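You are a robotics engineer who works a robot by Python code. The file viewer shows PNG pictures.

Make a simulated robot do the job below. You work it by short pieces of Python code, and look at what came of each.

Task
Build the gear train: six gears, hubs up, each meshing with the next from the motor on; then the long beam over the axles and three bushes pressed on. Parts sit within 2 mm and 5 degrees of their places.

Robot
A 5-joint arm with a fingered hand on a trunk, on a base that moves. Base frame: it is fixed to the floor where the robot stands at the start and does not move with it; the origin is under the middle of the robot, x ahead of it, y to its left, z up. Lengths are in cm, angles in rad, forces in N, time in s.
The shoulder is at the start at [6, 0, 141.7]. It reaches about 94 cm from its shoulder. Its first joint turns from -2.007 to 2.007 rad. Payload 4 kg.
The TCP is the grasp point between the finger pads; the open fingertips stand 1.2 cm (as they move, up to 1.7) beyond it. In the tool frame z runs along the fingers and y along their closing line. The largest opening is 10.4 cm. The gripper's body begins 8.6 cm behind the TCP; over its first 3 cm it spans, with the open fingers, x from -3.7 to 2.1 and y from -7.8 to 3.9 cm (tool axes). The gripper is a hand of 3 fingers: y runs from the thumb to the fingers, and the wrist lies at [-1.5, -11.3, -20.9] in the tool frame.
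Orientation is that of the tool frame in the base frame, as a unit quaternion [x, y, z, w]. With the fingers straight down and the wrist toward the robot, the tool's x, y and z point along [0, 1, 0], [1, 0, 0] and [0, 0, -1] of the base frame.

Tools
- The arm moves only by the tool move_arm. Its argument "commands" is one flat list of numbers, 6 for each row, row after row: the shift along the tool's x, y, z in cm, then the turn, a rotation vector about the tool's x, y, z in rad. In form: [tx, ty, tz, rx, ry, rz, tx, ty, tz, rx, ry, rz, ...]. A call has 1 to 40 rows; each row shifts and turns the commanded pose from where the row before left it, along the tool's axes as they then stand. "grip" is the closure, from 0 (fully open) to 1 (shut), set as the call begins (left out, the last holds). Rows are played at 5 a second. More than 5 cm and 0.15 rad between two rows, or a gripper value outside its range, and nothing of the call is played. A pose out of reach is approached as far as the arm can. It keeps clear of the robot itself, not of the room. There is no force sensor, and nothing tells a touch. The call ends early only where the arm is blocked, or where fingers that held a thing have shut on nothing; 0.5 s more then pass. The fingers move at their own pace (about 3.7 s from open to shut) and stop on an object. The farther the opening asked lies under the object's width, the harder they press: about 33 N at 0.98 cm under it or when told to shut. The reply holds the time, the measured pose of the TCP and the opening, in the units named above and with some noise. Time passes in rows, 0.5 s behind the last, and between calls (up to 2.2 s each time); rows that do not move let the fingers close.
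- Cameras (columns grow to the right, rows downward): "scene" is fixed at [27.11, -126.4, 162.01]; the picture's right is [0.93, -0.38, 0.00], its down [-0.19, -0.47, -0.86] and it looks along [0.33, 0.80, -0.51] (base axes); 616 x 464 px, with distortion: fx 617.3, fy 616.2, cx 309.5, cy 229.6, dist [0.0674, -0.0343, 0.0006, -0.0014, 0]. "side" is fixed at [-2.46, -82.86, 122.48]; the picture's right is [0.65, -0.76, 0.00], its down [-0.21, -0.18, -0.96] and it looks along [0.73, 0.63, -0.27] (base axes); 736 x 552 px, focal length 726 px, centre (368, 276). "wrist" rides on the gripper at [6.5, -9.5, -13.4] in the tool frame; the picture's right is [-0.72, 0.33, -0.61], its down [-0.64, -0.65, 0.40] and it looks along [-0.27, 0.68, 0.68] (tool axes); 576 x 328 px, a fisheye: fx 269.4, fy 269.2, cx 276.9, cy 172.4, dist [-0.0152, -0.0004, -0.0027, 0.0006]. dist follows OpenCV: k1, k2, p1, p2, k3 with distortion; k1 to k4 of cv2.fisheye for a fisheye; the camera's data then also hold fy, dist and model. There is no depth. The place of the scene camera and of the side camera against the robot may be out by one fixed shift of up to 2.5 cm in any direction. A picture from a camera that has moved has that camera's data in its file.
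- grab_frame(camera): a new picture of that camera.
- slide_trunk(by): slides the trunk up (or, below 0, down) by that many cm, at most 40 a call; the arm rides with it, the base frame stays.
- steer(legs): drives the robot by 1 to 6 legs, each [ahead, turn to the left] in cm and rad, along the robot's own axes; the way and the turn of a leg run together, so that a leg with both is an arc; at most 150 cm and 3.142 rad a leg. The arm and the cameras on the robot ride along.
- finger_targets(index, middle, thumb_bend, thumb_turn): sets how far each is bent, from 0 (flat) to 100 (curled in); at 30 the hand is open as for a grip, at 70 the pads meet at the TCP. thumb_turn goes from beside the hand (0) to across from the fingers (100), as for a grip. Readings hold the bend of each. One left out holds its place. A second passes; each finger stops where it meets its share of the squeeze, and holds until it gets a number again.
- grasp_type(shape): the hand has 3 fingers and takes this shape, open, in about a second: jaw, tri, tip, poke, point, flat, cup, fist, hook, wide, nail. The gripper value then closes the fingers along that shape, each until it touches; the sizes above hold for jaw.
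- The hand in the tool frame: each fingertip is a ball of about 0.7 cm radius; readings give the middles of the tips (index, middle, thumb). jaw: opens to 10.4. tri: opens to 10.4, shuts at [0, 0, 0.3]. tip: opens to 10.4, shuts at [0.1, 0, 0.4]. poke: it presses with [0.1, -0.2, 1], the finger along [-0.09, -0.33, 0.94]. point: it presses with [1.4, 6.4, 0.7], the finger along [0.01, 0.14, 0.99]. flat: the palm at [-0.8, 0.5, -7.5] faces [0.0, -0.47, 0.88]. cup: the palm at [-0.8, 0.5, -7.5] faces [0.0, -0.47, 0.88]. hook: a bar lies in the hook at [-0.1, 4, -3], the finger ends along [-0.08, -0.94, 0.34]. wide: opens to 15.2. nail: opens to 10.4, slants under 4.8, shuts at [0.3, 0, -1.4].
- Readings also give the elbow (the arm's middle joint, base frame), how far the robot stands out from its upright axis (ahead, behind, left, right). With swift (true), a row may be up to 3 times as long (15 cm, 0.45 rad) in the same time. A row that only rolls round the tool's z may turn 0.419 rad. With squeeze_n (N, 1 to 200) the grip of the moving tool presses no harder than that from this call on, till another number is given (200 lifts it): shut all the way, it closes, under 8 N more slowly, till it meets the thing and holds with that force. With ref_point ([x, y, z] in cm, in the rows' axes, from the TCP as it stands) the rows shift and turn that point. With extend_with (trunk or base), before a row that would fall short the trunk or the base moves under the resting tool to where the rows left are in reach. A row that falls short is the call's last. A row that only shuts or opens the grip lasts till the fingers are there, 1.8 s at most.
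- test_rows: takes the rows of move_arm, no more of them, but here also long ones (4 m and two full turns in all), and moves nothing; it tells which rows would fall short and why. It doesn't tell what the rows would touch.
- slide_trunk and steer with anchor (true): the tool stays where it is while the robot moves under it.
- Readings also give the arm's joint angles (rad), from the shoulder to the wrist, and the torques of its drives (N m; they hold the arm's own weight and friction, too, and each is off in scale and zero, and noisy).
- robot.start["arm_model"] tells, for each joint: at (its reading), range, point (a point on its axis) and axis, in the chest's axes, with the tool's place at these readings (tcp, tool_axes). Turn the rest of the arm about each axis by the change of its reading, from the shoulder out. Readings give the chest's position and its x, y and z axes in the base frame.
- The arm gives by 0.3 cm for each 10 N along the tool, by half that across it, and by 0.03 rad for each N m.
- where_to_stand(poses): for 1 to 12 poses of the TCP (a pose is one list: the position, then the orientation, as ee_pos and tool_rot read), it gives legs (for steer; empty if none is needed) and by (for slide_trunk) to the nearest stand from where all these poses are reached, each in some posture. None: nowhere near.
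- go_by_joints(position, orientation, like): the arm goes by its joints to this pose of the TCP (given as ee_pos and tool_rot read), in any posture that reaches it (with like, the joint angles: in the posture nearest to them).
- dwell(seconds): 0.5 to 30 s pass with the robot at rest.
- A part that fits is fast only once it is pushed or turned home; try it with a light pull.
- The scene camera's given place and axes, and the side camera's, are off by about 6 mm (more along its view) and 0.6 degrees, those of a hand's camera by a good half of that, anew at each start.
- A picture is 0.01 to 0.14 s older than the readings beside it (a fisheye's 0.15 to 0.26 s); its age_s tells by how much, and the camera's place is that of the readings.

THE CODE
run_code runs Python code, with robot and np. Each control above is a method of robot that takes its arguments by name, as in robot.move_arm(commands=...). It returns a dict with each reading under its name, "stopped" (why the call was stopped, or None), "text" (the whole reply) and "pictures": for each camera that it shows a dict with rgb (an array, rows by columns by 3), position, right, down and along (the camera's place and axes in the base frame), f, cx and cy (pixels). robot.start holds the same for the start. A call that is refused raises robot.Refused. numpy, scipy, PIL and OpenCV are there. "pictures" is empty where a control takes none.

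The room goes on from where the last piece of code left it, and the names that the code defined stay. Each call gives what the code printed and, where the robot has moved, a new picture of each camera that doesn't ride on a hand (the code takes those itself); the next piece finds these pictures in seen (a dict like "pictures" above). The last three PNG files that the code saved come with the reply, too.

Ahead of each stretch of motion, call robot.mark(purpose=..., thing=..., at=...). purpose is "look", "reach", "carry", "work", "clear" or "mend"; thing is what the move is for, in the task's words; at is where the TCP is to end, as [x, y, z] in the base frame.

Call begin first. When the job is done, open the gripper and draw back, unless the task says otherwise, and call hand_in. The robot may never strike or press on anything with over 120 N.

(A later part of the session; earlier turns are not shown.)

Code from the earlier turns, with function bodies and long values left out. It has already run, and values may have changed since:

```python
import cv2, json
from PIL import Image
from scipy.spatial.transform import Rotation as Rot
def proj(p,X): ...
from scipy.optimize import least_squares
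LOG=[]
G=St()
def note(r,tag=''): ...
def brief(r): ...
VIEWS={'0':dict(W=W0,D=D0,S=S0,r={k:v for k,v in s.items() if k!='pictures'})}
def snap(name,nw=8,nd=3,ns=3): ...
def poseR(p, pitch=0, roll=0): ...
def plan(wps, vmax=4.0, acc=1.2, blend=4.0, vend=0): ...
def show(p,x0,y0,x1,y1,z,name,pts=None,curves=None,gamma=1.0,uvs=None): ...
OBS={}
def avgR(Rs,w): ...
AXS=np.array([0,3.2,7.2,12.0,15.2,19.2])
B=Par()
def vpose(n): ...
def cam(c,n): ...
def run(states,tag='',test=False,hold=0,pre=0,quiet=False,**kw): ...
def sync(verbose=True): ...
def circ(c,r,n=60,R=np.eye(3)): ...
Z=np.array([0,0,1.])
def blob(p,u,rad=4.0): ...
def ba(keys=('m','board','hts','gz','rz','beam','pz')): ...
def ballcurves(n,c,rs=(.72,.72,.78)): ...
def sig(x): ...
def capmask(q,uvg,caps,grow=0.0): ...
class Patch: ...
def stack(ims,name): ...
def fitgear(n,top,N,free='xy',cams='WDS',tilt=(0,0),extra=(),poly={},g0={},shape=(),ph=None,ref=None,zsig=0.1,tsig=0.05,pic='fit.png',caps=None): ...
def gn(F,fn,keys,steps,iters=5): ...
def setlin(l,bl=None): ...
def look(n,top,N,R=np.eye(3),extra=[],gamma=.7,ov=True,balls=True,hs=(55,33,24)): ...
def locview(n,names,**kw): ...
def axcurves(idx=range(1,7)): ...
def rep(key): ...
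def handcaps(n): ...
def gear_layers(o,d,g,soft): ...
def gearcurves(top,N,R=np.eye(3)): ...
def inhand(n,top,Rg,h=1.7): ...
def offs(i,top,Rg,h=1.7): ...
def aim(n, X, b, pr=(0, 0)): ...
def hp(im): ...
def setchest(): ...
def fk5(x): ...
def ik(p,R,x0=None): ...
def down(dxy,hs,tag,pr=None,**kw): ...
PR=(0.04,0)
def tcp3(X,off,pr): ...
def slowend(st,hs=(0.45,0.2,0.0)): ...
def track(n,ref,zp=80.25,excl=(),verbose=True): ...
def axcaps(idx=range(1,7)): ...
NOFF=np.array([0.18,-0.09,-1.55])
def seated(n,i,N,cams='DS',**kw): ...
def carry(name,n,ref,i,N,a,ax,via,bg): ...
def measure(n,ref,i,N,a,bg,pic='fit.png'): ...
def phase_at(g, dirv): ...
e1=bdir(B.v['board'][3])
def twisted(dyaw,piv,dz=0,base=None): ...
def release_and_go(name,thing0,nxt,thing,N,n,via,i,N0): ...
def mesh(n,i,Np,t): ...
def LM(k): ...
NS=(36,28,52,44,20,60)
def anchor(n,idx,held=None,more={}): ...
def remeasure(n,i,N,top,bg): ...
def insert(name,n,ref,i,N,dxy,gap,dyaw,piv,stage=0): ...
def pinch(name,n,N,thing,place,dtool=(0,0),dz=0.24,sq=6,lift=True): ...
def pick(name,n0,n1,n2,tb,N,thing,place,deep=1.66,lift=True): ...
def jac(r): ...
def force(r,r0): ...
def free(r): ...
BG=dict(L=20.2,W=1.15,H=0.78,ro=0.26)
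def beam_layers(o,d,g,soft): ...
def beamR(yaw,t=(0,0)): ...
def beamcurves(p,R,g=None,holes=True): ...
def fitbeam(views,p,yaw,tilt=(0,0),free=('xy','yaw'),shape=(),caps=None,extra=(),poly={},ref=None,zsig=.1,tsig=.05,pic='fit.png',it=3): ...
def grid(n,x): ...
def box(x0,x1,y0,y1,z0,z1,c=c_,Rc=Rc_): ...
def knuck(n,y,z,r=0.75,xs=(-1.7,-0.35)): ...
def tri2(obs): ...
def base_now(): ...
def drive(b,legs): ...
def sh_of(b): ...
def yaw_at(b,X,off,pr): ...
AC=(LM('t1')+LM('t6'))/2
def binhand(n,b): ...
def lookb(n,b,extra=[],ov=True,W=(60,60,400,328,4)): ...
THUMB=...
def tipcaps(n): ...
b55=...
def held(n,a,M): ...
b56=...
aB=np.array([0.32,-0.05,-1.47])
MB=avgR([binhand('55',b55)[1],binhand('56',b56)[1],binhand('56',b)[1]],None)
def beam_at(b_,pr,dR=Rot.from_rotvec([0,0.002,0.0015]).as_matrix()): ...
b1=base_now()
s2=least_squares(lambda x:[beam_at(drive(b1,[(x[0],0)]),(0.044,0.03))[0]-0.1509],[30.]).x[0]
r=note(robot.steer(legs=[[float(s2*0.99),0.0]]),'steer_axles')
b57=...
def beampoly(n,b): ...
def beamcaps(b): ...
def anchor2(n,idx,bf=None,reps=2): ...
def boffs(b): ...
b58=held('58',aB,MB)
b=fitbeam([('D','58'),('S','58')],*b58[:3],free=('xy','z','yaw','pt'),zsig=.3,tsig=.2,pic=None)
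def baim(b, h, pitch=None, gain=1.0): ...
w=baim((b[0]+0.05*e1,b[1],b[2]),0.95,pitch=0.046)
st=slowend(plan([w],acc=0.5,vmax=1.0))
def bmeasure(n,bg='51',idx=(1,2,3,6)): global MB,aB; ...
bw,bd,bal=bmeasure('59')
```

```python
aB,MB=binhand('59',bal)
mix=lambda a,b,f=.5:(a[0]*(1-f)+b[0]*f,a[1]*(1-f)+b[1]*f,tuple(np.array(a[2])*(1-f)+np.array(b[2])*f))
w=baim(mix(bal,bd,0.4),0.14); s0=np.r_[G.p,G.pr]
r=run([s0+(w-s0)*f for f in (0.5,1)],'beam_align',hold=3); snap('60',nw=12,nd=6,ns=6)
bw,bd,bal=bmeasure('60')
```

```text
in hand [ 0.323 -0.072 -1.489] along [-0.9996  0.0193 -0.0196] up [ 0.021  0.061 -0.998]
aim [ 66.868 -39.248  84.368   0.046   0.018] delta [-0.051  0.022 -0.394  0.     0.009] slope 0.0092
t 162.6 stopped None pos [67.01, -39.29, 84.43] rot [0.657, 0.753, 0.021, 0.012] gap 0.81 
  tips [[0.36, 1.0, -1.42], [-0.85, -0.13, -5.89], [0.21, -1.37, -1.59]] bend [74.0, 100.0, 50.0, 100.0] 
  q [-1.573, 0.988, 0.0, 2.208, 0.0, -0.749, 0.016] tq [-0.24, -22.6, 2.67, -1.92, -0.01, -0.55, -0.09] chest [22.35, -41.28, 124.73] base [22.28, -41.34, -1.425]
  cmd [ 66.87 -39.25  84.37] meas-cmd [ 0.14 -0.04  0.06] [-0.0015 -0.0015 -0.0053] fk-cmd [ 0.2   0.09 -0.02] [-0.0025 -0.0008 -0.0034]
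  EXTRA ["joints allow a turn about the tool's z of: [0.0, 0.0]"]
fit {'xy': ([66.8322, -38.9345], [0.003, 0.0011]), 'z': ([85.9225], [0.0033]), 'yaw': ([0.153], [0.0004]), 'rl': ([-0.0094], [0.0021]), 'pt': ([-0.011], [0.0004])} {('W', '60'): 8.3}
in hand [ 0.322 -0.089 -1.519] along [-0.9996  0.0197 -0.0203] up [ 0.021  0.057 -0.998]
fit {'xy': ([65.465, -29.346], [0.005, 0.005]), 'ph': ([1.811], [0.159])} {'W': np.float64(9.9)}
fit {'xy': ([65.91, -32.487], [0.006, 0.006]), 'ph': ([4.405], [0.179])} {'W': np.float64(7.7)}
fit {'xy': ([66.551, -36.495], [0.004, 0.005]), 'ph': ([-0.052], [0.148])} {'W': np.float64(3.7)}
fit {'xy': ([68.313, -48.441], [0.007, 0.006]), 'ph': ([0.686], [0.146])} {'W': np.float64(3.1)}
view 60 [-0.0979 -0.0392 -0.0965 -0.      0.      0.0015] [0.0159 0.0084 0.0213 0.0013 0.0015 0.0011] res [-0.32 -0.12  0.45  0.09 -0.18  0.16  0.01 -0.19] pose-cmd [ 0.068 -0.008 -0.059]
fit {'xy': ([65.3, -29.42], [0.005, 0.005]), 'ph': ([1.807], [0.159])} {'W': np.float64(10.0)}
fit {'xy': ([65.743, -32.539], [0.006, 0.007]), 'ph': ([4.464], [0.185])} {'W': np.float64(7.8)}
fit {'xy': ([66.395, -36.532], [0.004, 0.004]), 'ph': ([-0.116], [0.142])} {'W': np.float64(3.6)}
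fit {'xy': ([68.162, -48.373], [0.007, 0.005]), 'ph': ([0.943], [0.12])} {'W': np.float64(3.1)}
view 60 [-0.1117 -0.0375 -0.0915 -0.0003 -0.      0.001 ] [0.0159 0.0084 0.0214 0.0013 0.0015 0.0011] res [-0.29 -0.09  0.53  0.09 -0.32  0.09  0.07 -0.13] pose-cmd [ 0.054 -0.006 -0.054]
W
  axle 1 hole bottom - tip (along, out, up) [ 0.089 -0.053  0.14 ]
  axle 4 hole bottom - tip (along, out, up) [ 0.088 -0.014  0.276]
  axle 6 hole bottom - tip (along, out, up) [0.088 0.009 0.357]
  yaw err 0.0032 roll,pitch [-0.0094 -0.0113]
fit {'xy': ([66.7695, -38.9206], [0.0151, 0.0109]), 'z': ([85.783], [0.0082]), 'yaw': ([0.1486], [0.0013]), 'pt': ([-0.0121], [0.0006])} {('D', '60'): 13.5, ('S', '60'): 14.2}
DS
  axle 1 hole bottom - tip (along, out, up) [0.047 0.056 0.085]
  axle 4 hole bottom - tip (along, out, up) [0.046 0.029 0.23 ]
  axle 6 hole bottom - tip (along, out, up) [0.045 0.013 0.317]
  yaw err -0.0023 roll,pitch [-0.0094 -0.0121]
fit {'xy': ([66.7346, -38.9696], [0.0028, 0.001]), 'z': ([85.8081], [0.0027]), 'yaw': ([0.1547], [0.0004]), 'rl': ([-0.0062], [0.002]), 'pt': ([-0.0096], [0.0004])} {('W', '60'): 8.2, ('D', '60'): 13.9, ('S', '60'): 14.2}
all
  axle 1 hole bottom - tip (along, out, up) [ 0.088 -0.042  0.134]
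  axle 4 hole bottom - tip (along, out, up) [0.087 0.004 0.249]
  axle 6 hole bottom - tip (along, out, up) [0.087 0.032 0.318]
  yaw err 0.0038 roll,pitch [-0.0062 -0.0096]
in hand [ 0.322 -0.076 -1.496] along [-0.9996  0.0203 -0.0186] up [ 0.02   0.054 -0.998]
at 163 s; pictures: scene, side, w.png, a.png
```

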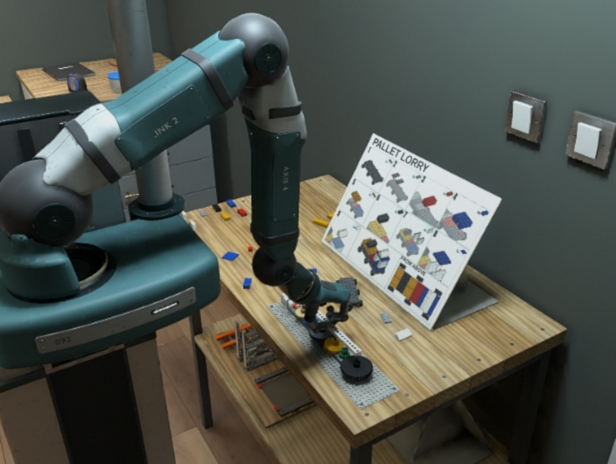

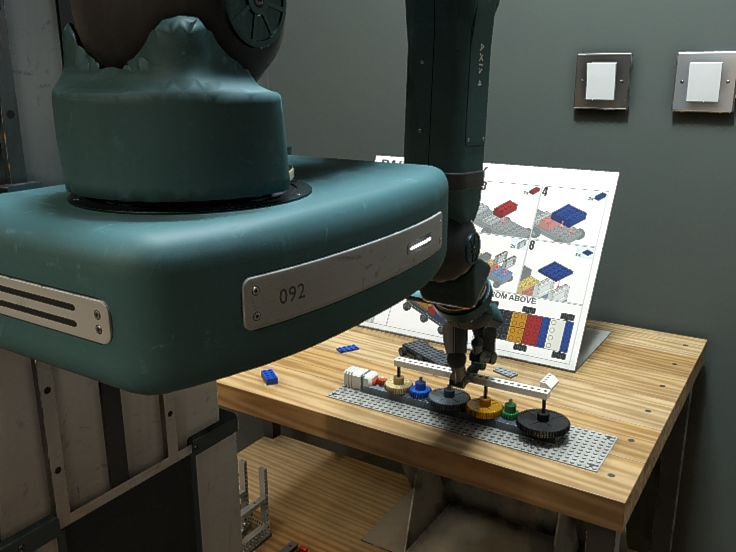

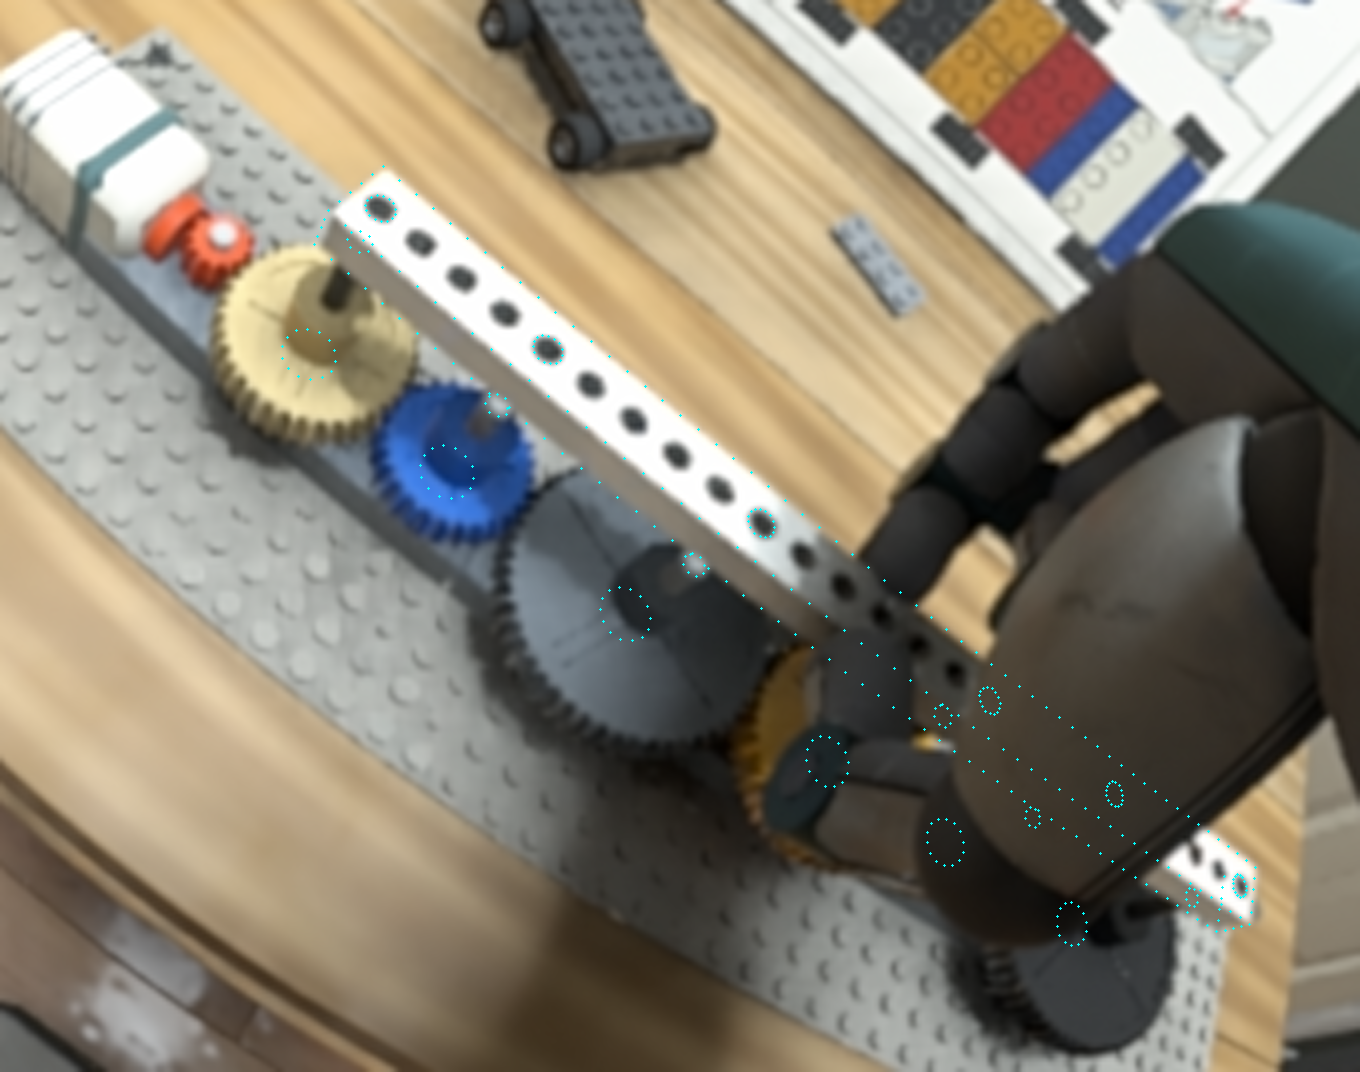

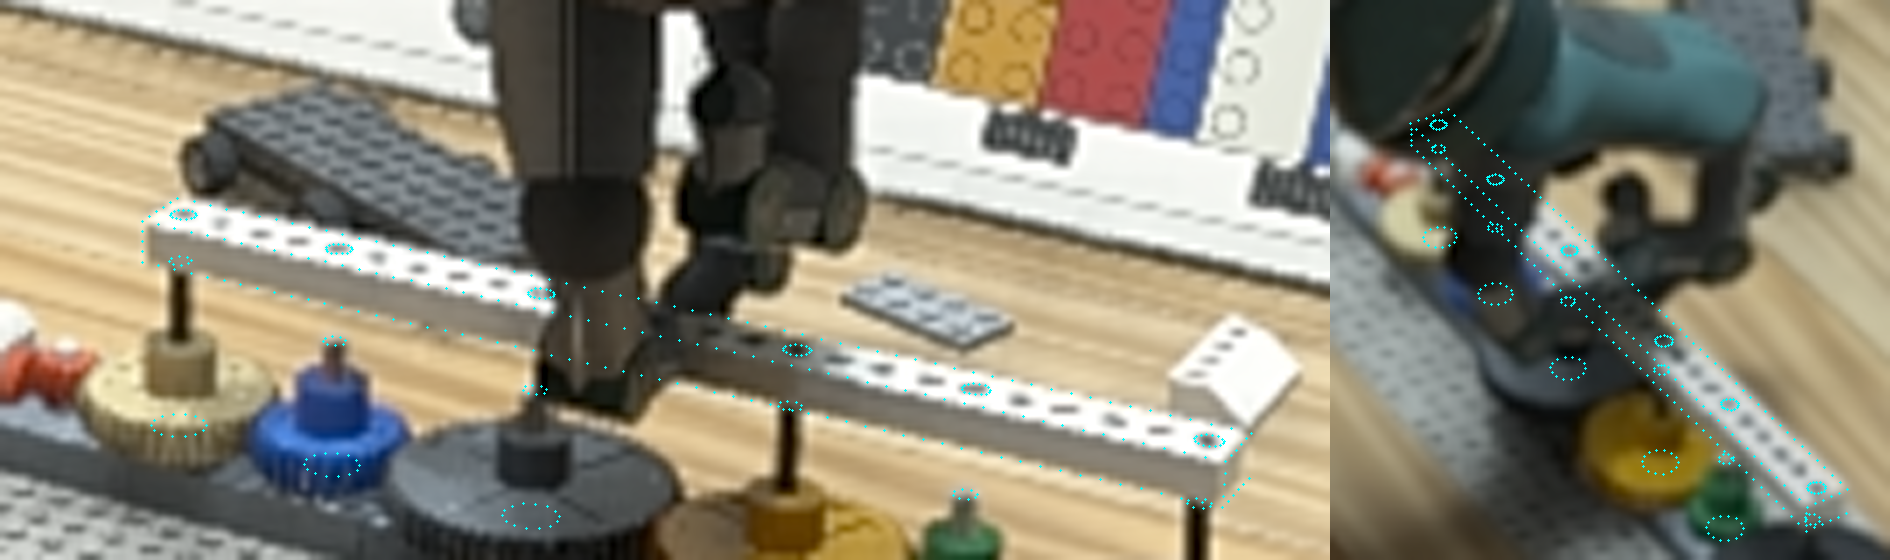

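```python
R0_=dict(LOG)['beam_align']; d=-0.08*e1
r=down(d[:2],(0.0,0.15,0.35,0.6),'beam_in1',hold=2); ok=free(r); snap('61',nw=8,nd=4,ns=4)
bw,bd,bal=bmeasure('61')
```

```text
t 163.9 stopped None pos [66.98, -39.17, 83.71] rot [0.657, 0.753, 0.022, 0.012] gap 0.81 
  tips [[0.32, 1.03, -1.3], [-0.85, -0.13, -5.89], [0.21, -1.37, -1.59]] bend [74.0, 100.0, 50.0, 100.0] 
  q [-1.574, 1.007, 0.0, 2.197, 0.0, -0.757, 0.017] tq [-0.37, -21.64, 2.34, -0.5, -0.04, -0.02, -0.16] chest [22.36, -41.28, 124.73] base [22.28, -41.34, -1.425]
  cmd [ 66.86 -39.17  83.77] meas-cmd [ 0.12 -0.   -0.06] [-0.003  -0.0002 -0.0035] fk-cmd [ 0.21  0.05 -0.02] [-0.0024 -0.0003 -0.0018]
  EXTRA ["joints allow a turn about the tool's z of: [0.0, 0.0]"]
F [2.4 0.6 0.5] radial 2.5 res [-0.9 -0.4 -2.2 -0.  -1.5 -0.2 -1.4]
fit {'xy': ([66.8161, -38.8676], [0.0027, 0.001]), 'z': ([85.2576], [0.0028]), 'yaw': ([0.1485], [0.0003]), 'rl': ([-0.0162], [0.0019]), 'pt': ([-0.009], [0.0003])} {('W', '61'): 7.6}
in hand [ 0.318 -0.083 -1.534] along [-0.9997  0.0149 -0.0191] up [ 0.02   0.065 -0.998]
fit {'xy': ([65.438, -29.393], [0.005, 0.005]), 'ph': ([1.702], [0.153])} {'W': np.float64(9.1)}
fit {'xy': ([65.885, -32.523], [0.007, 0.008]), 'ph': ([4.479], [0.243])} {'W': np.float64(7.6)}
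fit {'xy': ([66.522, -36.52], [0.004, 0.006]), 'ph': ([-0.205], [0.159])} {'W': np.float64(3.0)}
fit {'xy': ([68.292, -48.434], [0.008, 0.006]), 'ph': ([0.671], [0.123])} {'W': np.float64(2.9)}
view 61 [-0.1028 -0.0094 -0.0517  0.0002  0.      0.0012] [0.0157 0.0079 0.0204 0.0012 0.0015 0.0011] res [-0.32 -0.14  0.46  0.11 -0.17  0.13 -0.01 -0.15] pose-cmd [ 0.054  0.015 -0.094]
fit {'xy': ([65.295, -29.423], [0.005, 0.005]), 'ph': ([1.668], [0.157])} {'W': np.float64(9.2)}
fit {'xy': ([65.744, -32.534], [0.007, 0.008]), 'ph': ([4.609], [0.237])} {'W': np.float64(7.7)}
fit {'xy': ([66.386, -36.526], [0.004, 0.006]), 'ph': ([-0.172], [0.154])} {'W': np.float64(3.0)}
fit {'xy': ([68.171, -48.386], [0.007, 0.006]), 'ph': ([0.654], [0.158])} {'W': np.float64(2.9)}
view 61 [-0.1124 -0.0105 -0.0505  0.0003  0.0001  0.0008] [0.0157 0.0079 0.0204 0.0012 0.0015 0.0011] res [-0.34 -0.16  0.53  0.15 -0.22  0.08 -0.01 -0.11] pose-cmd [ 0.045  0.014 -0.093]
W
  axle 1 hole bottom - tip (along, out, up) [-0.008 -0.016 -0.458]
  axle 4 hole bottom - tip (along, out, up) [-0.008 -0.033 -0.354]
  axle 6 hole bottom - tip (along, out, up) [-0.009 -0.044 -0.292]
  yaw err -0.0015 roll,pitch [-0.0162 -0.0086]
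fit {'xy': ([66.7377, -38.8419], [0.0131, 0.0097]), 'z': ([85.1774], [0.0075]), 'yaw': ([0.1447], [0.0013]), 'pt': ([-0.0101], [0.0006])} {('D', '61'): 13.1, ('S', '61'): 12.7}
DS
  axle 1 hole bottom - tip (along, out, up) [-0.038  0.068 -0.502]
  axle 4 hole bottom - tip (along, out, up) [-0.039 -0.005 -0.381]
  axle 6 hole bottom - tip (along, out, up) [-0.039 -0.05  -0.308]
  yaw err -0.0062 roll,pitch [-0.0162 -0.0101]
fit {'xy': ([66.7092, -38.877], [0.0026, 0.001]), 'z': ([85.1974], [0.0025]), 'yaw': ([0.1492], [0.0003]), 'rl': ([-0.0133], [0.0017]), 'pt': ([-0.0082], [0.0003])} {('W', '61'): 7.5, ('D', '61'): 13.4, ('S', '61'): 12.7}
all
  axle 1 hole bottom - tip (along, out, up) [-0.009 -0.006 -0.463]
  axle 4 hole bottom - tip (along, out, up) [-0.01  -0.026 -0.365]
  axle 6 hole bottom - tip (along, out, up) [-0.01  -0.037 -0.306]
  yaw err -0.0017 roll,pitch [-0.0133 -0.0082]
in hand [ 0.319 -0.078 -1.524] along [-0.9997  0.0148 -0.0187] up [ 0.02   0.062 -0.998]
at 164 s; pictures: scene, side, w.png, a.png
```

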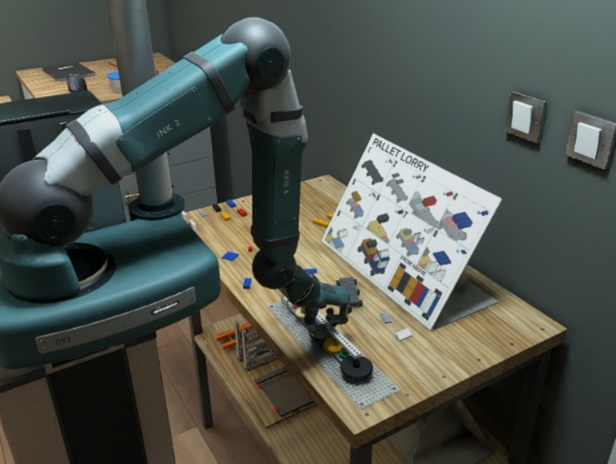

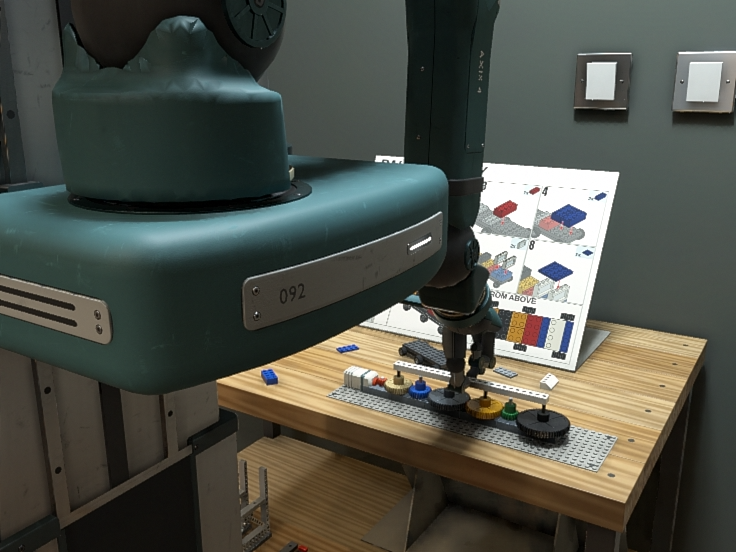

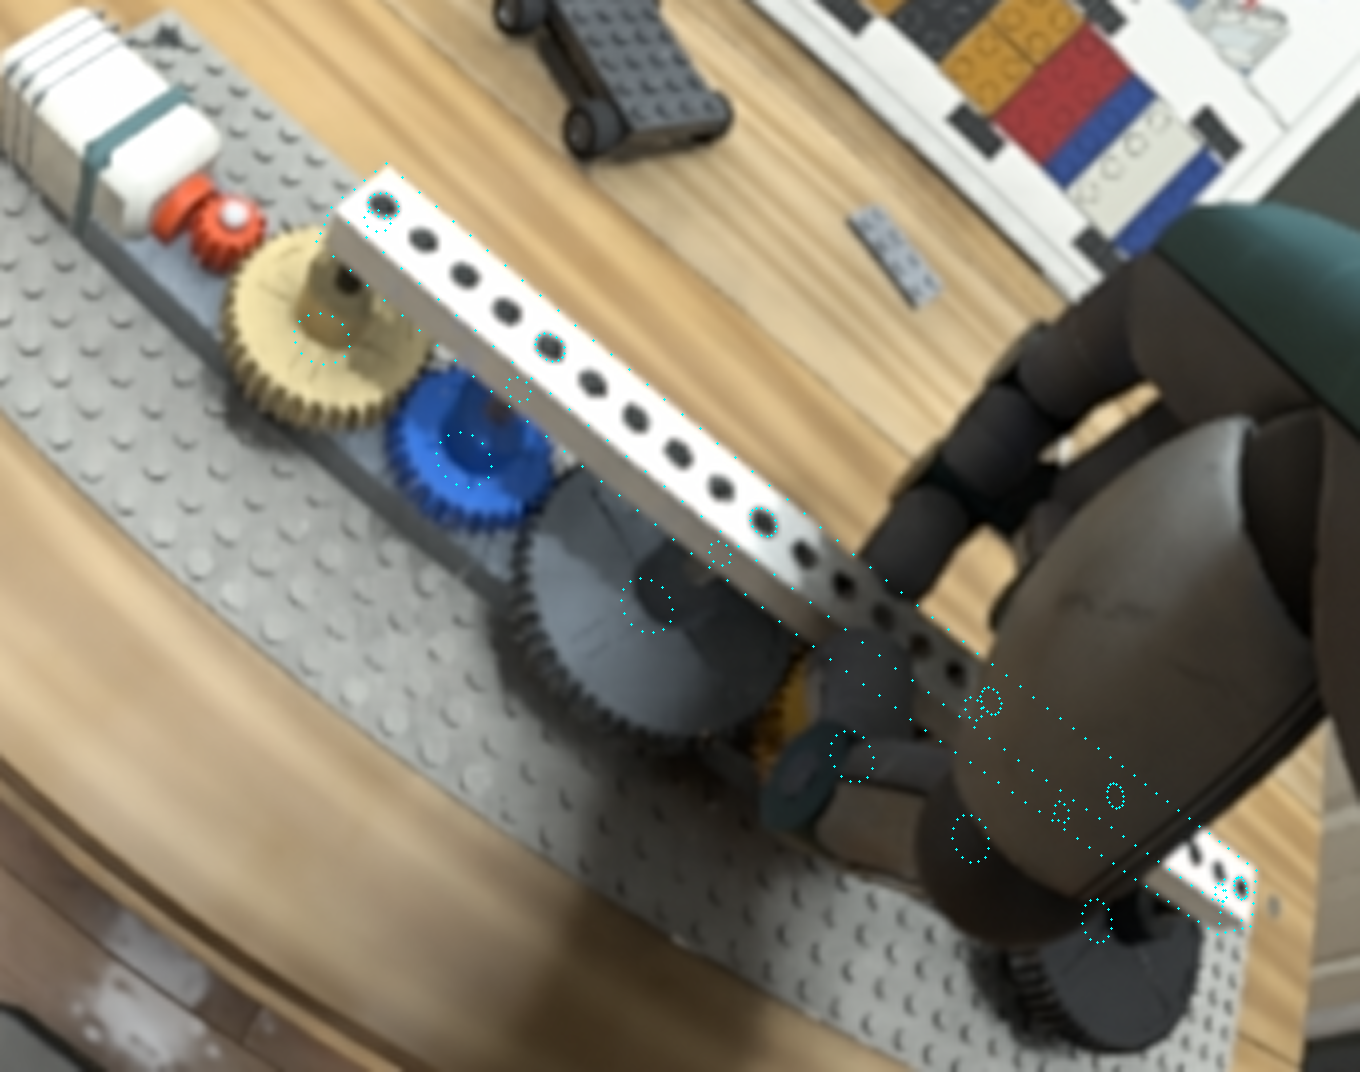

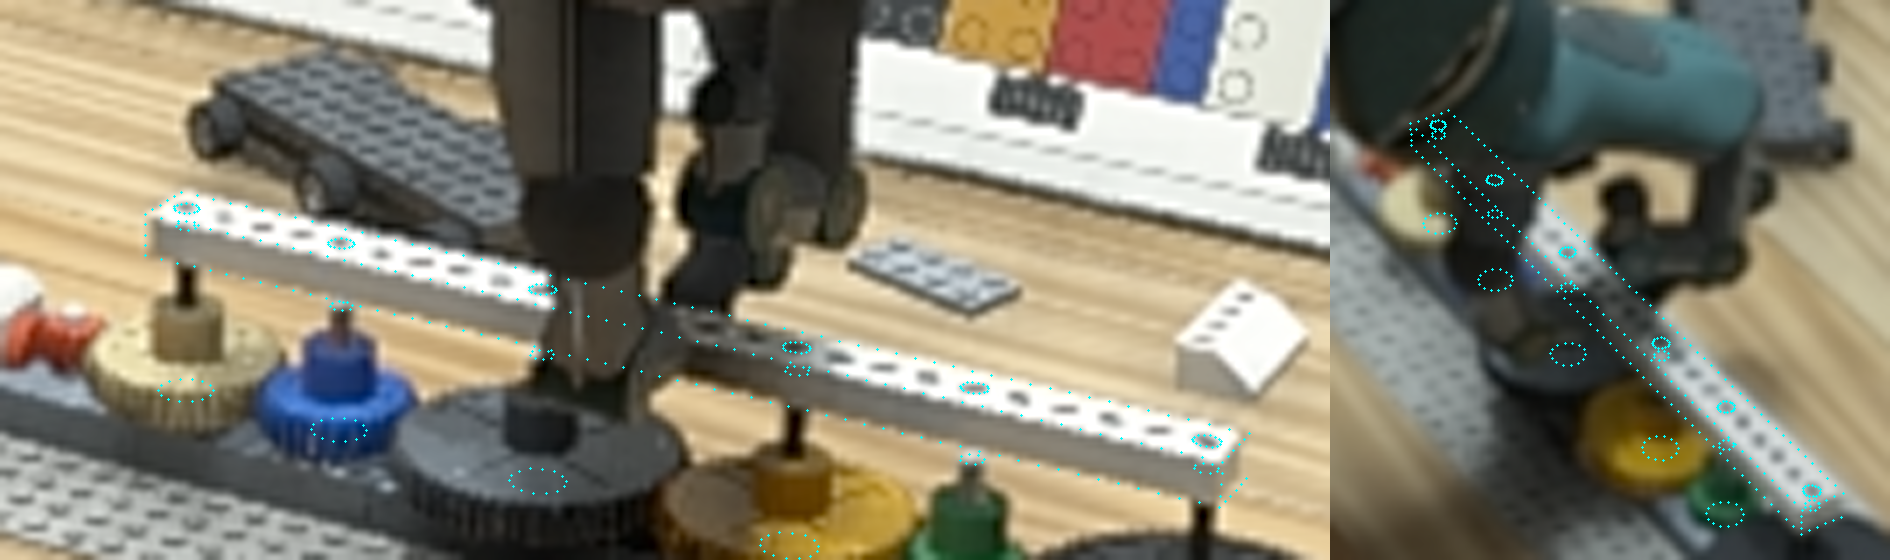

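```python
n0=np.cross(Z,e1); d=0.05*n0
r=down(d[:2],(0.2,0.42,0.65,0.9,1.1,1.24),'beam_seat',hold=2); ok=free(r); snap('62',nw=8,nd=4,ns=4)
bw,bd,bal=bmeasure('62')
ims=[]
for c,n,h,z,yz in [('S','33',20,12,(0.55,-2.75)),('S','34',20,12,(0.55,-2.75)),('D','52',24,10,(0.55,-2.75)),('D','33',24,10,(0.55,-2.75)),('W','52',40,6,(0.55,-2.75)),('W','54',40,6,(0.55,-2.75))]:
    p,R=vpose(n); u=proj(cam(c,n),p+R@[-1,0.5,-3])[0].round(); p2,R2=vpose('62'); A4=[p+(cu-p2)@R2@R.T for cu in (circ(LM('t4'),.24),circ(LM('t4')-Z*.8,.24))]
    ims.append(show(cam(c,n),u[0]-h,u[1]-h,u[0]+h,u[1]+h,z,None,curves=knuck(n,*yz,r=.68,xs=(-1.65,-0.3))+A4,gamma=.6))
Image.fromarray(np.vstack([np.hstack(ims[:3]),np.hstack(ims[3:])])).save('b.png'); print(R2.T@(LM('t4')-p2))
```

```text
t 165.6 stopped None pos [66.98, -39.17, 82.47] rot [0.657, 0.753, 0.022, 0.012] gap 0.81 
  tips [[0.23, 0.96, -1.37], [-0.85, -0.13, -5.89], [0.21, -1.37, -1.59]] bend [74.0, 100.0, 50.0, 100.0] 
  q [-1.576, 1.044, 0.0, 2.176, 0.0, -0.771, 0.017] tq [-0.76, -21.43, 2.6, -0.39, -0.03, 0.01, -0.12] chest [22.37, -41.29, 124.73] base [22.28, -41.34, -1.425]
  cmd [ 66.91 -39.16  82.53] meas-cmd [ 0.07 -0.01 -0.06] [-0.003  -0.0002 -0.0035] fk-cmd [0.08 0.11 0.03] [-0.0004 -0.0001 -0.0036]
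  EXTRA ["joints allow a turn about the tool's z of: [0.0, 0.0]"]
F [ 2.8 -0.4  0.4] radial 2.6 res [-0.6 -0.2 -0.5  0.  -1.  -0.1 -0.9]
fit {'xy': ([66.8085, -38.8687], [0.0036, 0.0011]), 'z': ([84.0568], [0.0039]), 'yaw': ([0.1488], [0.0005]), 'rl': ([-0.0089], [0.0023]), 'pt': ([-0.0001], [0.0005])} {('W', '62'): 8.4}
in hand [ 0.303 -0.069 -1.526] along [-0.9999  0.0133 -0.0104] up [ 0.011  0.056 -0.998]
fit {'xy': ([65.358, -29.439], [0.005, 0.006]), 'ph': ([1.598], [0.18])} {'W': np.float64(10.8)}
fit {'xy': ([65.8, -32.519], [0.008, 0.011]), 'ph': ([4.947], [0.294])} {'W': np.float64(8.7)}
fit {'xy': ([66.442, -36.528], [0.005, 0.006]), 'ph': ([-0.377], [0.153])} {'W': np.float64(4.0)}
fit {'xy': ([68.217, -48.333], [0.008, 0.006]), 'ph': ([2.077], [0.148])} {'W': np.float64(2.9)}
view 62 [-0.0961 -0.0052  0.0427  0.0004  0.0001  0.0004] [0.0153 0.0072 0.0187 0.0012 0.0015 0.0011] res [-0.41 -0.24  0.76  0.32 -0.4  -0.08  0.03 -0.03] pose-cmd [-0.014  0.024  0.047]
fit {'xy': ([65.286, -29.428], [0.005, 0.006]), 'ph': ([1.562], [0.177])} {'W': np.float64(10.6)}
fit {'xy': ([65.73, -32.512], [0.008, 0.011]), 'ph': ([5.118], [0.299])} {'W': np.float64(8.8)}
fit {'xy': ([66.374, -36.534], [0.005, 0.006]), 'ph': ([-0.26], [0.141])} {'W': np.float64(4.0)}
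fit {'xy': ([68.172, -48.386], [0.007, 0.006]), 'ph': ([0.476], [0.151])} {'W': np.float64(2.9)}
view 62 [-0.0947 -0.0102  0.0417  0.0008  0.0001  0.0002] [0.0153 0.0072 0.0187 0.0012 0.0015 0.0011] res [-0.46 -0.26  0.78  0.34 -0.34 -0.09 -0.03 -0.01] pose-cmd [-0.013  0.019  0.046]
W
  axle 1 hole bottom - tip (along, out, up) [-0.013  0.004 -1.476]
  axle 4 hole bottom - tip (along, out, up) [-0.013 -0.018 -1.485]
  axle 6 hole bottom - tip (along, out, up) [-0.013 -0.032 -1.491]
  yaw err -0.0019 roll,pitch [-0.0089  0.0007]
fit {'xy': ([66.7558, -38.8384], [0.015, 0.0107]), 'z': ([84.0589], [0.0086]), 'yaw': ([0.1452], [0.0014]), 'pt': ([0.0], [0.0007])} {('D', '62'): 14.5, ('S', '62'): 14.7}
DS
  axle 1 hole bottom - tip (along, out, up) [-0.047  0.089 -1.523]
  axle 4 hole bottom - tip (along, out, up) [-0.047  0.02  -1.523]
  axle 6 hole bottom - tip (along, out, up) [-0.047 -0.022 -1.523]
  yaw err -0.0057 roll,pitch [-0.0089  0.    ]
fit {'xy': ([66.7197, -38.8787], [0.0031, 0.0012]), 'z': ([84.0863], [0.003]), 'yaw': ([0.1484], [0.0004]), 'rl': ([-0.0063], [0.0023]), 'pt': ([0.0009], [0.0004])} {('W', '62'): 9.1, ('D', '62'): 14.8, ('S', '62'): 14.6}
all
  axle 1 hole bottom - tip (along, out, up) [-0.013  0.019 -1.487]
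  axle 4 hole bottom - tip (along, out, up) [-0.013 -0.012 -1.498]
  axle 6 hole bottom - tip (along, out, up) [-0.013 -0.031 -1.505]
  yaw err -0.0025 roll,pitch [-0.0063  0.0009]
in hand [ 0.303 -0.064 -1.514] along [-0.9999  0.0126 -0.0103] up [ 0.011  0.053 -0.999]
[-2.10089789  0.00665399 -2.23549717]
at 166 s; pictures: scene, side, w.png, a.png, b.png
```

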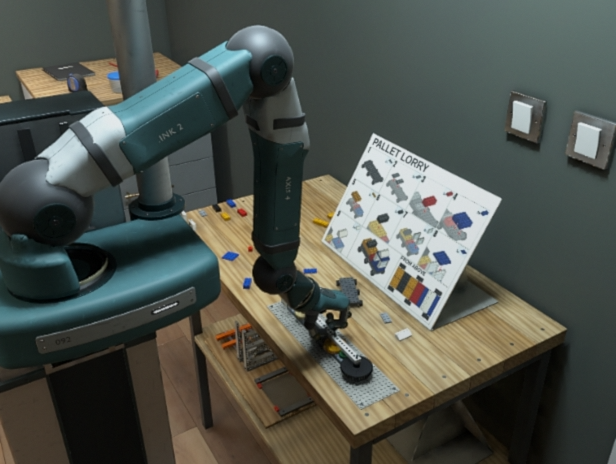

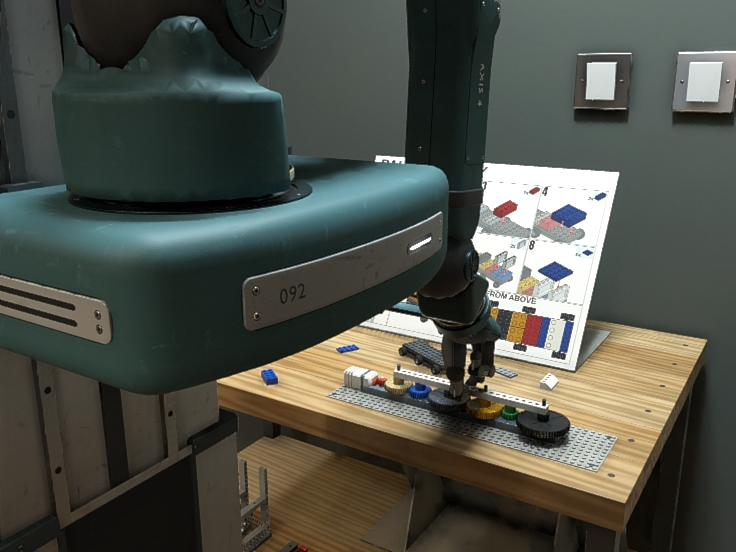

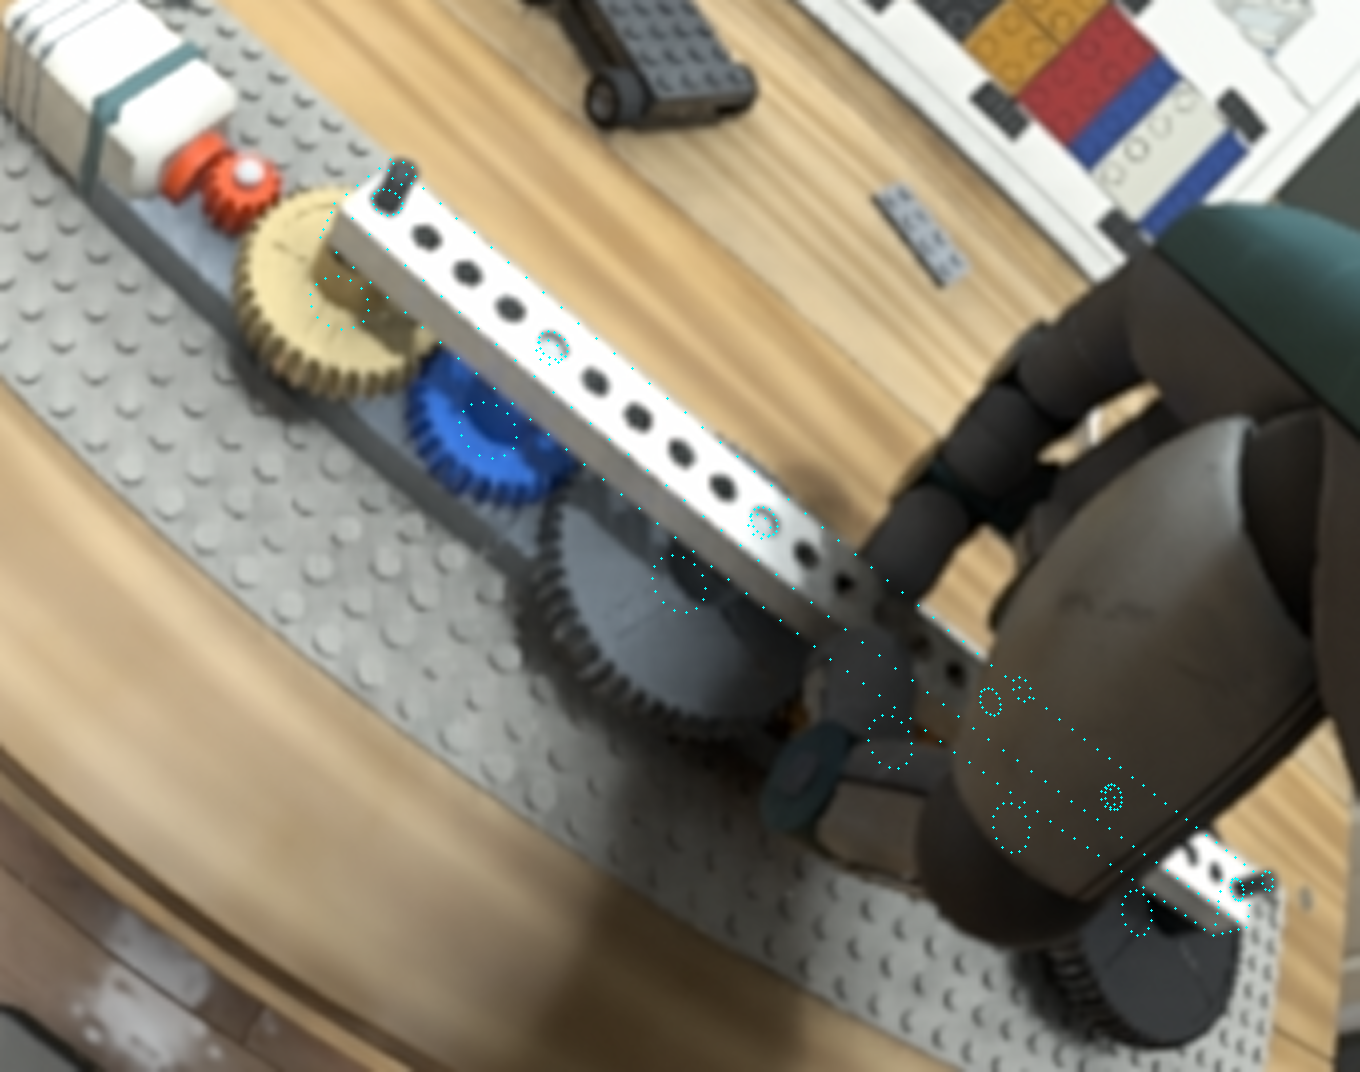

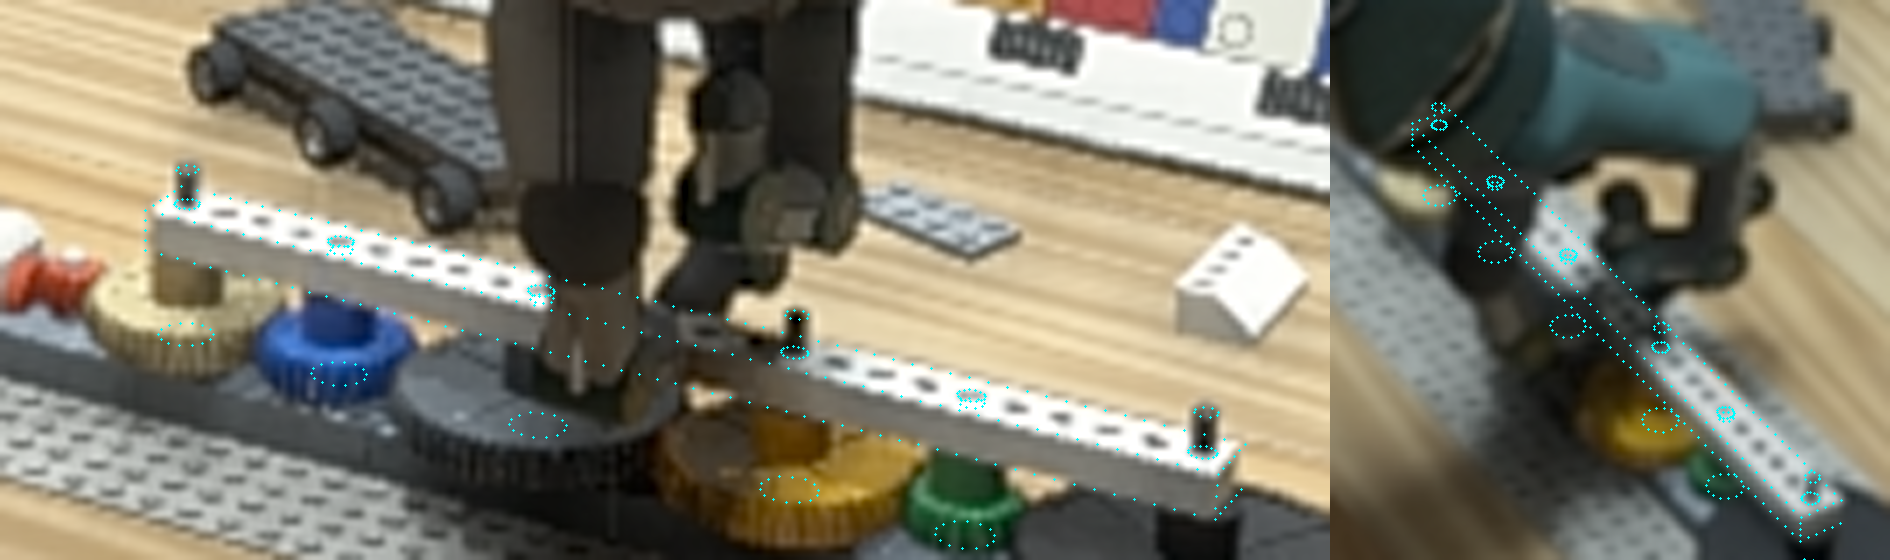

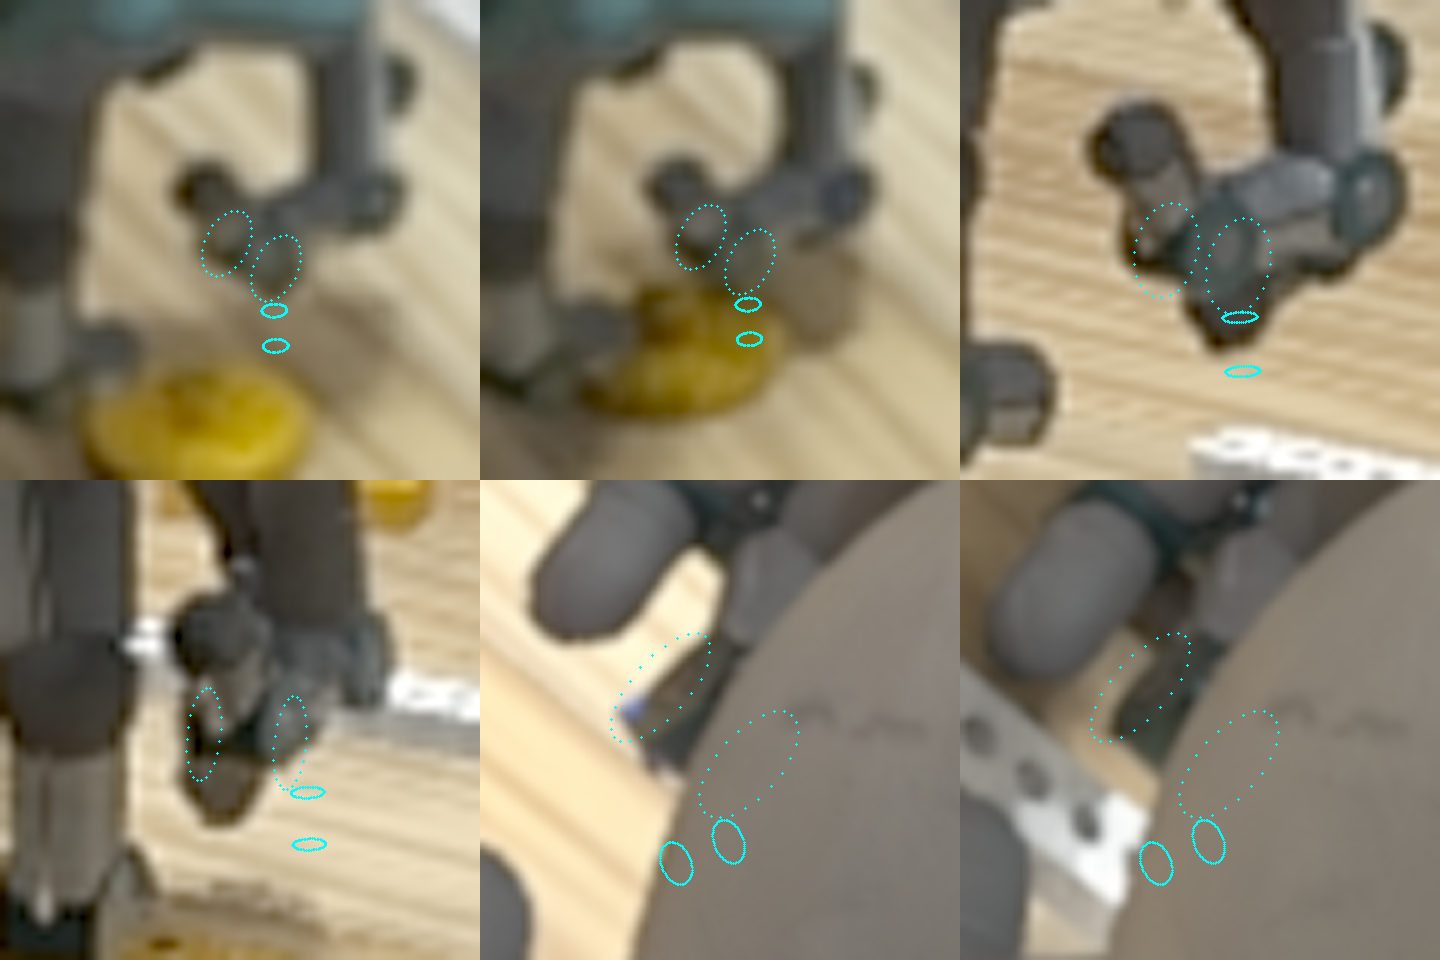

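```python
robot.mark(purpose='work',thing='long beam',at=(G.p-Z*0.15).tolist())
r=down((0.02,0),(0.15,),'beam_seat2',hold=1); force(r,R0_); snap('63',nw=8,nd=4,ns=4)
bw,bd,bal=bmeasure('63')
b2=base_now()
for legs in ([(0,0.5)],[(0,0.55)],[(0,0.6)],[(-5,0.55)],[(-8,0.5)],[(-12,0.45)]):
    b3=drive(b2,legs); print(legs,[(k,float(round(yaw_at(b3,LM(k),NOFF,PR)[0]-b3[2],2)),float(round(yaw_at(b3,LM(k),NOFF,PR)[1],1))) for k in('r1','r2','r3','t1','t4','t6')])
```

```text
t 166.2 stopped None pos [66.99, -39.23, 82.42] rot [0.657, 0.753, 0.022, 0.012] gap 0.81 
  tips [[0.23, 0.96, -1.37], [-0.85, -0.13, -5.89], [0.21, -1.37, -1.59]] bend [74.0, 100.0, 50.0, 100.0] 
  q [-1.576, 1.047, 0.0, 2.173, 0.0, -0.771, 0.017] tq [-0.71, -21.94, 2.64, -1.21, -0.02, -0.3, -0.07] chest [22.34, -41.29, 124.73] base [22.28, -41.34, -1.425]
  cmd [ 66.93 -39.16  82.38] meas-cmd [ 0.06 -0.07  0.04] [-0.003  -0.0002 -0.0036] fk-cmd [0.08 0.13 0.09] [-0.0006 -0.0001 -0.0039]
  EXTRA ["joints allow a turn about the tool's z of: [0.0, 0.0]"]
F [ 1.4 -0.9  0.1] radial 1.2 res [ 0.1  0.2 -0.2  0.1 -0.5 -0.   0.2]
fit {'xy': ([66.834, -38.8209], [0.0035, 0.0011]), 'z': ([83.9892], [0.0038]), 'yaw': ([0.15], [0.0004]), 'rl': ([-0.0111], [0.0022]), 'pt': ([-0.0045], [0.0005])} {('W', '63'): 8.2}
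in hand [ 0.303 -0.057 -1.525] along [-0.9998  0.014  -0.0152] up [ 0.016  0.058 -0.998]
fit {'xy': ([65.377, -29.393], [0.005, 0.006]), 'ph': ([1.505], [0.173])} {'W': np.float64(10.0)}
fit {'xy': ([65.83, -32.468], [0.008, 0.011]), 'ph': ([5.033], [0.304])} {'W': np.float64(7.9)}
fit {'xy': ([66.462, -36.484], [0.005, 0.006]), 'ph': ([5.903], [0.151])} {'W': np.float64(4.1)}
fit {'xy': ([68.248, -48.266], [0.008, 0.007]), 'ph': ([0.37], [0.168])} {'W': np.float64(3.0)}
view 63 [-0.1301 -0.0545  0.053   0.0003  0.     -0.0001] [0.0153 0.0071 0.0186 0.0012 0.0015 0.0011] res [-0.36 -0.25  0.73  0.42 -0.43 -0.2   0.05  0.04] pose-cmd [-0.055  0.021  0.14 ]
fit {'xy': ([65.281, -29.426], [0.005, 0.006]), 'ph': ([1.501], [0.17])} {'W': np.float64(9.9)}
fit {'xy': ([65.738, -32.52], [0.008, 0.013]), 'ph': ([4.932], [0.31])} {'W': np.float64(8.2)}
fit {'xy': ([66.37, -36.533], [0.005, 0.006]), 'ph': ([-0.197], [0.145])} {'W': np.float64(4.0)}
fit {'xy': ([68.151, -48.384], [0.008, 0.006]), 'ph': ([1.67], [0.156])} {'W': np.float64(3.0)}
view 63 [-0.122  -0.0569  0.0521  0.0005  0.0001  0.0004] [0.0153 0.0071 0.0186 0.0012 0.0015 0.0011] res [-0.35 -0.28  0.63  0.35 -0.32 -0.05  0.01 -0.05] pose-cmd [-0.047  0.019  0.139]
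W
  axle 1 hole bottom - tip (along, out, up) [-0.011 -0.013 -1.579]
  axle 4 hole bottom - tip (along, out, up) [-0.011 -0.018 -1.531]
  axle 6 hole bottom - tip (along, out, up) [-0.011 -0.022 -1.503]
  yaw err -0.0004 roll,pitch [-0.0111 -0.004 ]
fit {'xy': ([66.7606, -38.8235], [0.0155, 0.0109]), 'z': ([83.9397], [0.0088]), 'yaw': ([0.1439], [0.0014]), 'pt': ([-0.0027], [0.0007])} {('D', '63'): 13.8, ('S', '63'): 14.7}
DS
  axle 1 hole bottom - tip (along, out, up) [-0.059  0.106 -1.669]
  axle 4 hole bottom - tip (along, out, up) [-0.059  0.022 -1.636]
  axle 6 hole bottom - tip (along, out, up) [-0.059 -0.028 -1.617]
  yaw err -0.007 roll,pitch [-0.0111 -0.0027]
fit {'xy': ([66.7578, -38.8733], [0.0036, 0.0013]), 'z': ([83.9731], [0.0037]), 'yaw': ([0.1528], [0.0005]), 'rl': ([-0.0066], [0.0024]), 'pt': ([0.001], [0.0005])} {('W', '63'): 9.3, ('D', '63'): 15.7, ('S', '63'): 15.7}
all
  axle 1 hole bottom - tip (along, out, up) [-0.013  0.015 -1.599]
  axle 4 hole bottom - tip (along, out, up) [-0.013  0.037 -1.612]
  axle 6 hole bottom - tip (along, out, up) [-0.013  0.05  -1.619]
  yaw err 0.0019 roll,pitch [-0.0066  0.001 ]
in hand [ 0.301 -0.014 -1.455] along [-0.9998  0.0161 -0.0101] up [ 0.011  0.054 -0.998]
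[(0, 0.5)] [('r1', 1.8, 61.1), ('r2', 1.82, 68.9), ('r3', 1.86, 75.7), ('t1', 1.28, 43.0), ('t4', 1.0, 41.8), ('t6', 0.83, 42.7)]
[(0, 0.55)] [('r1', 1.75, 60.8), ('r2', 1.77, 68.7), ('r3', 1.81, 75.4), ('t1', 1.23, 42.7), ('t4', 0.94, 41.5), ('t6', 0.77, 42.5)]
[(0, 0.6)] [('r1', 1.7, 60.5), ('r2', 1.72, 68.4), ('r3', 1.76, 75.1), ('t1', 1.18, 42.5), ('t4', 0.89, 41.3), ('t6', 0.72, 42.2)]
[(-5, 0.55)] [('r1', 1.67, 58.7), ('r2', 1.7, 66.5), ('r3', 1.75, 73.0), ('t1', 1.11, 43.2), ('t4', 0.84, 43.3), ('t6', 0.68, 45.0)]
[(-8, 0.5)] [('r1', 1.68, 57.7), ('r2', 1.71, 65.4), ('r3', 1.76, 71.8), ('t1', 1.1, 43.7), ('t4', 0.83, 44.6), ('t6', 0.68, 46.7)]
[(-12, 0.45)] [('r1', 1.66, 56.3), ('r2', 1.7, 63.9), ('r3', 1.76, 70.1), ('t1', 1.06, 44.6), ('t4', 0.8, 46.5), ('t6', 0.66, 49.0)]
at 166 s; pictures: scene, side, w.png, a.png
```

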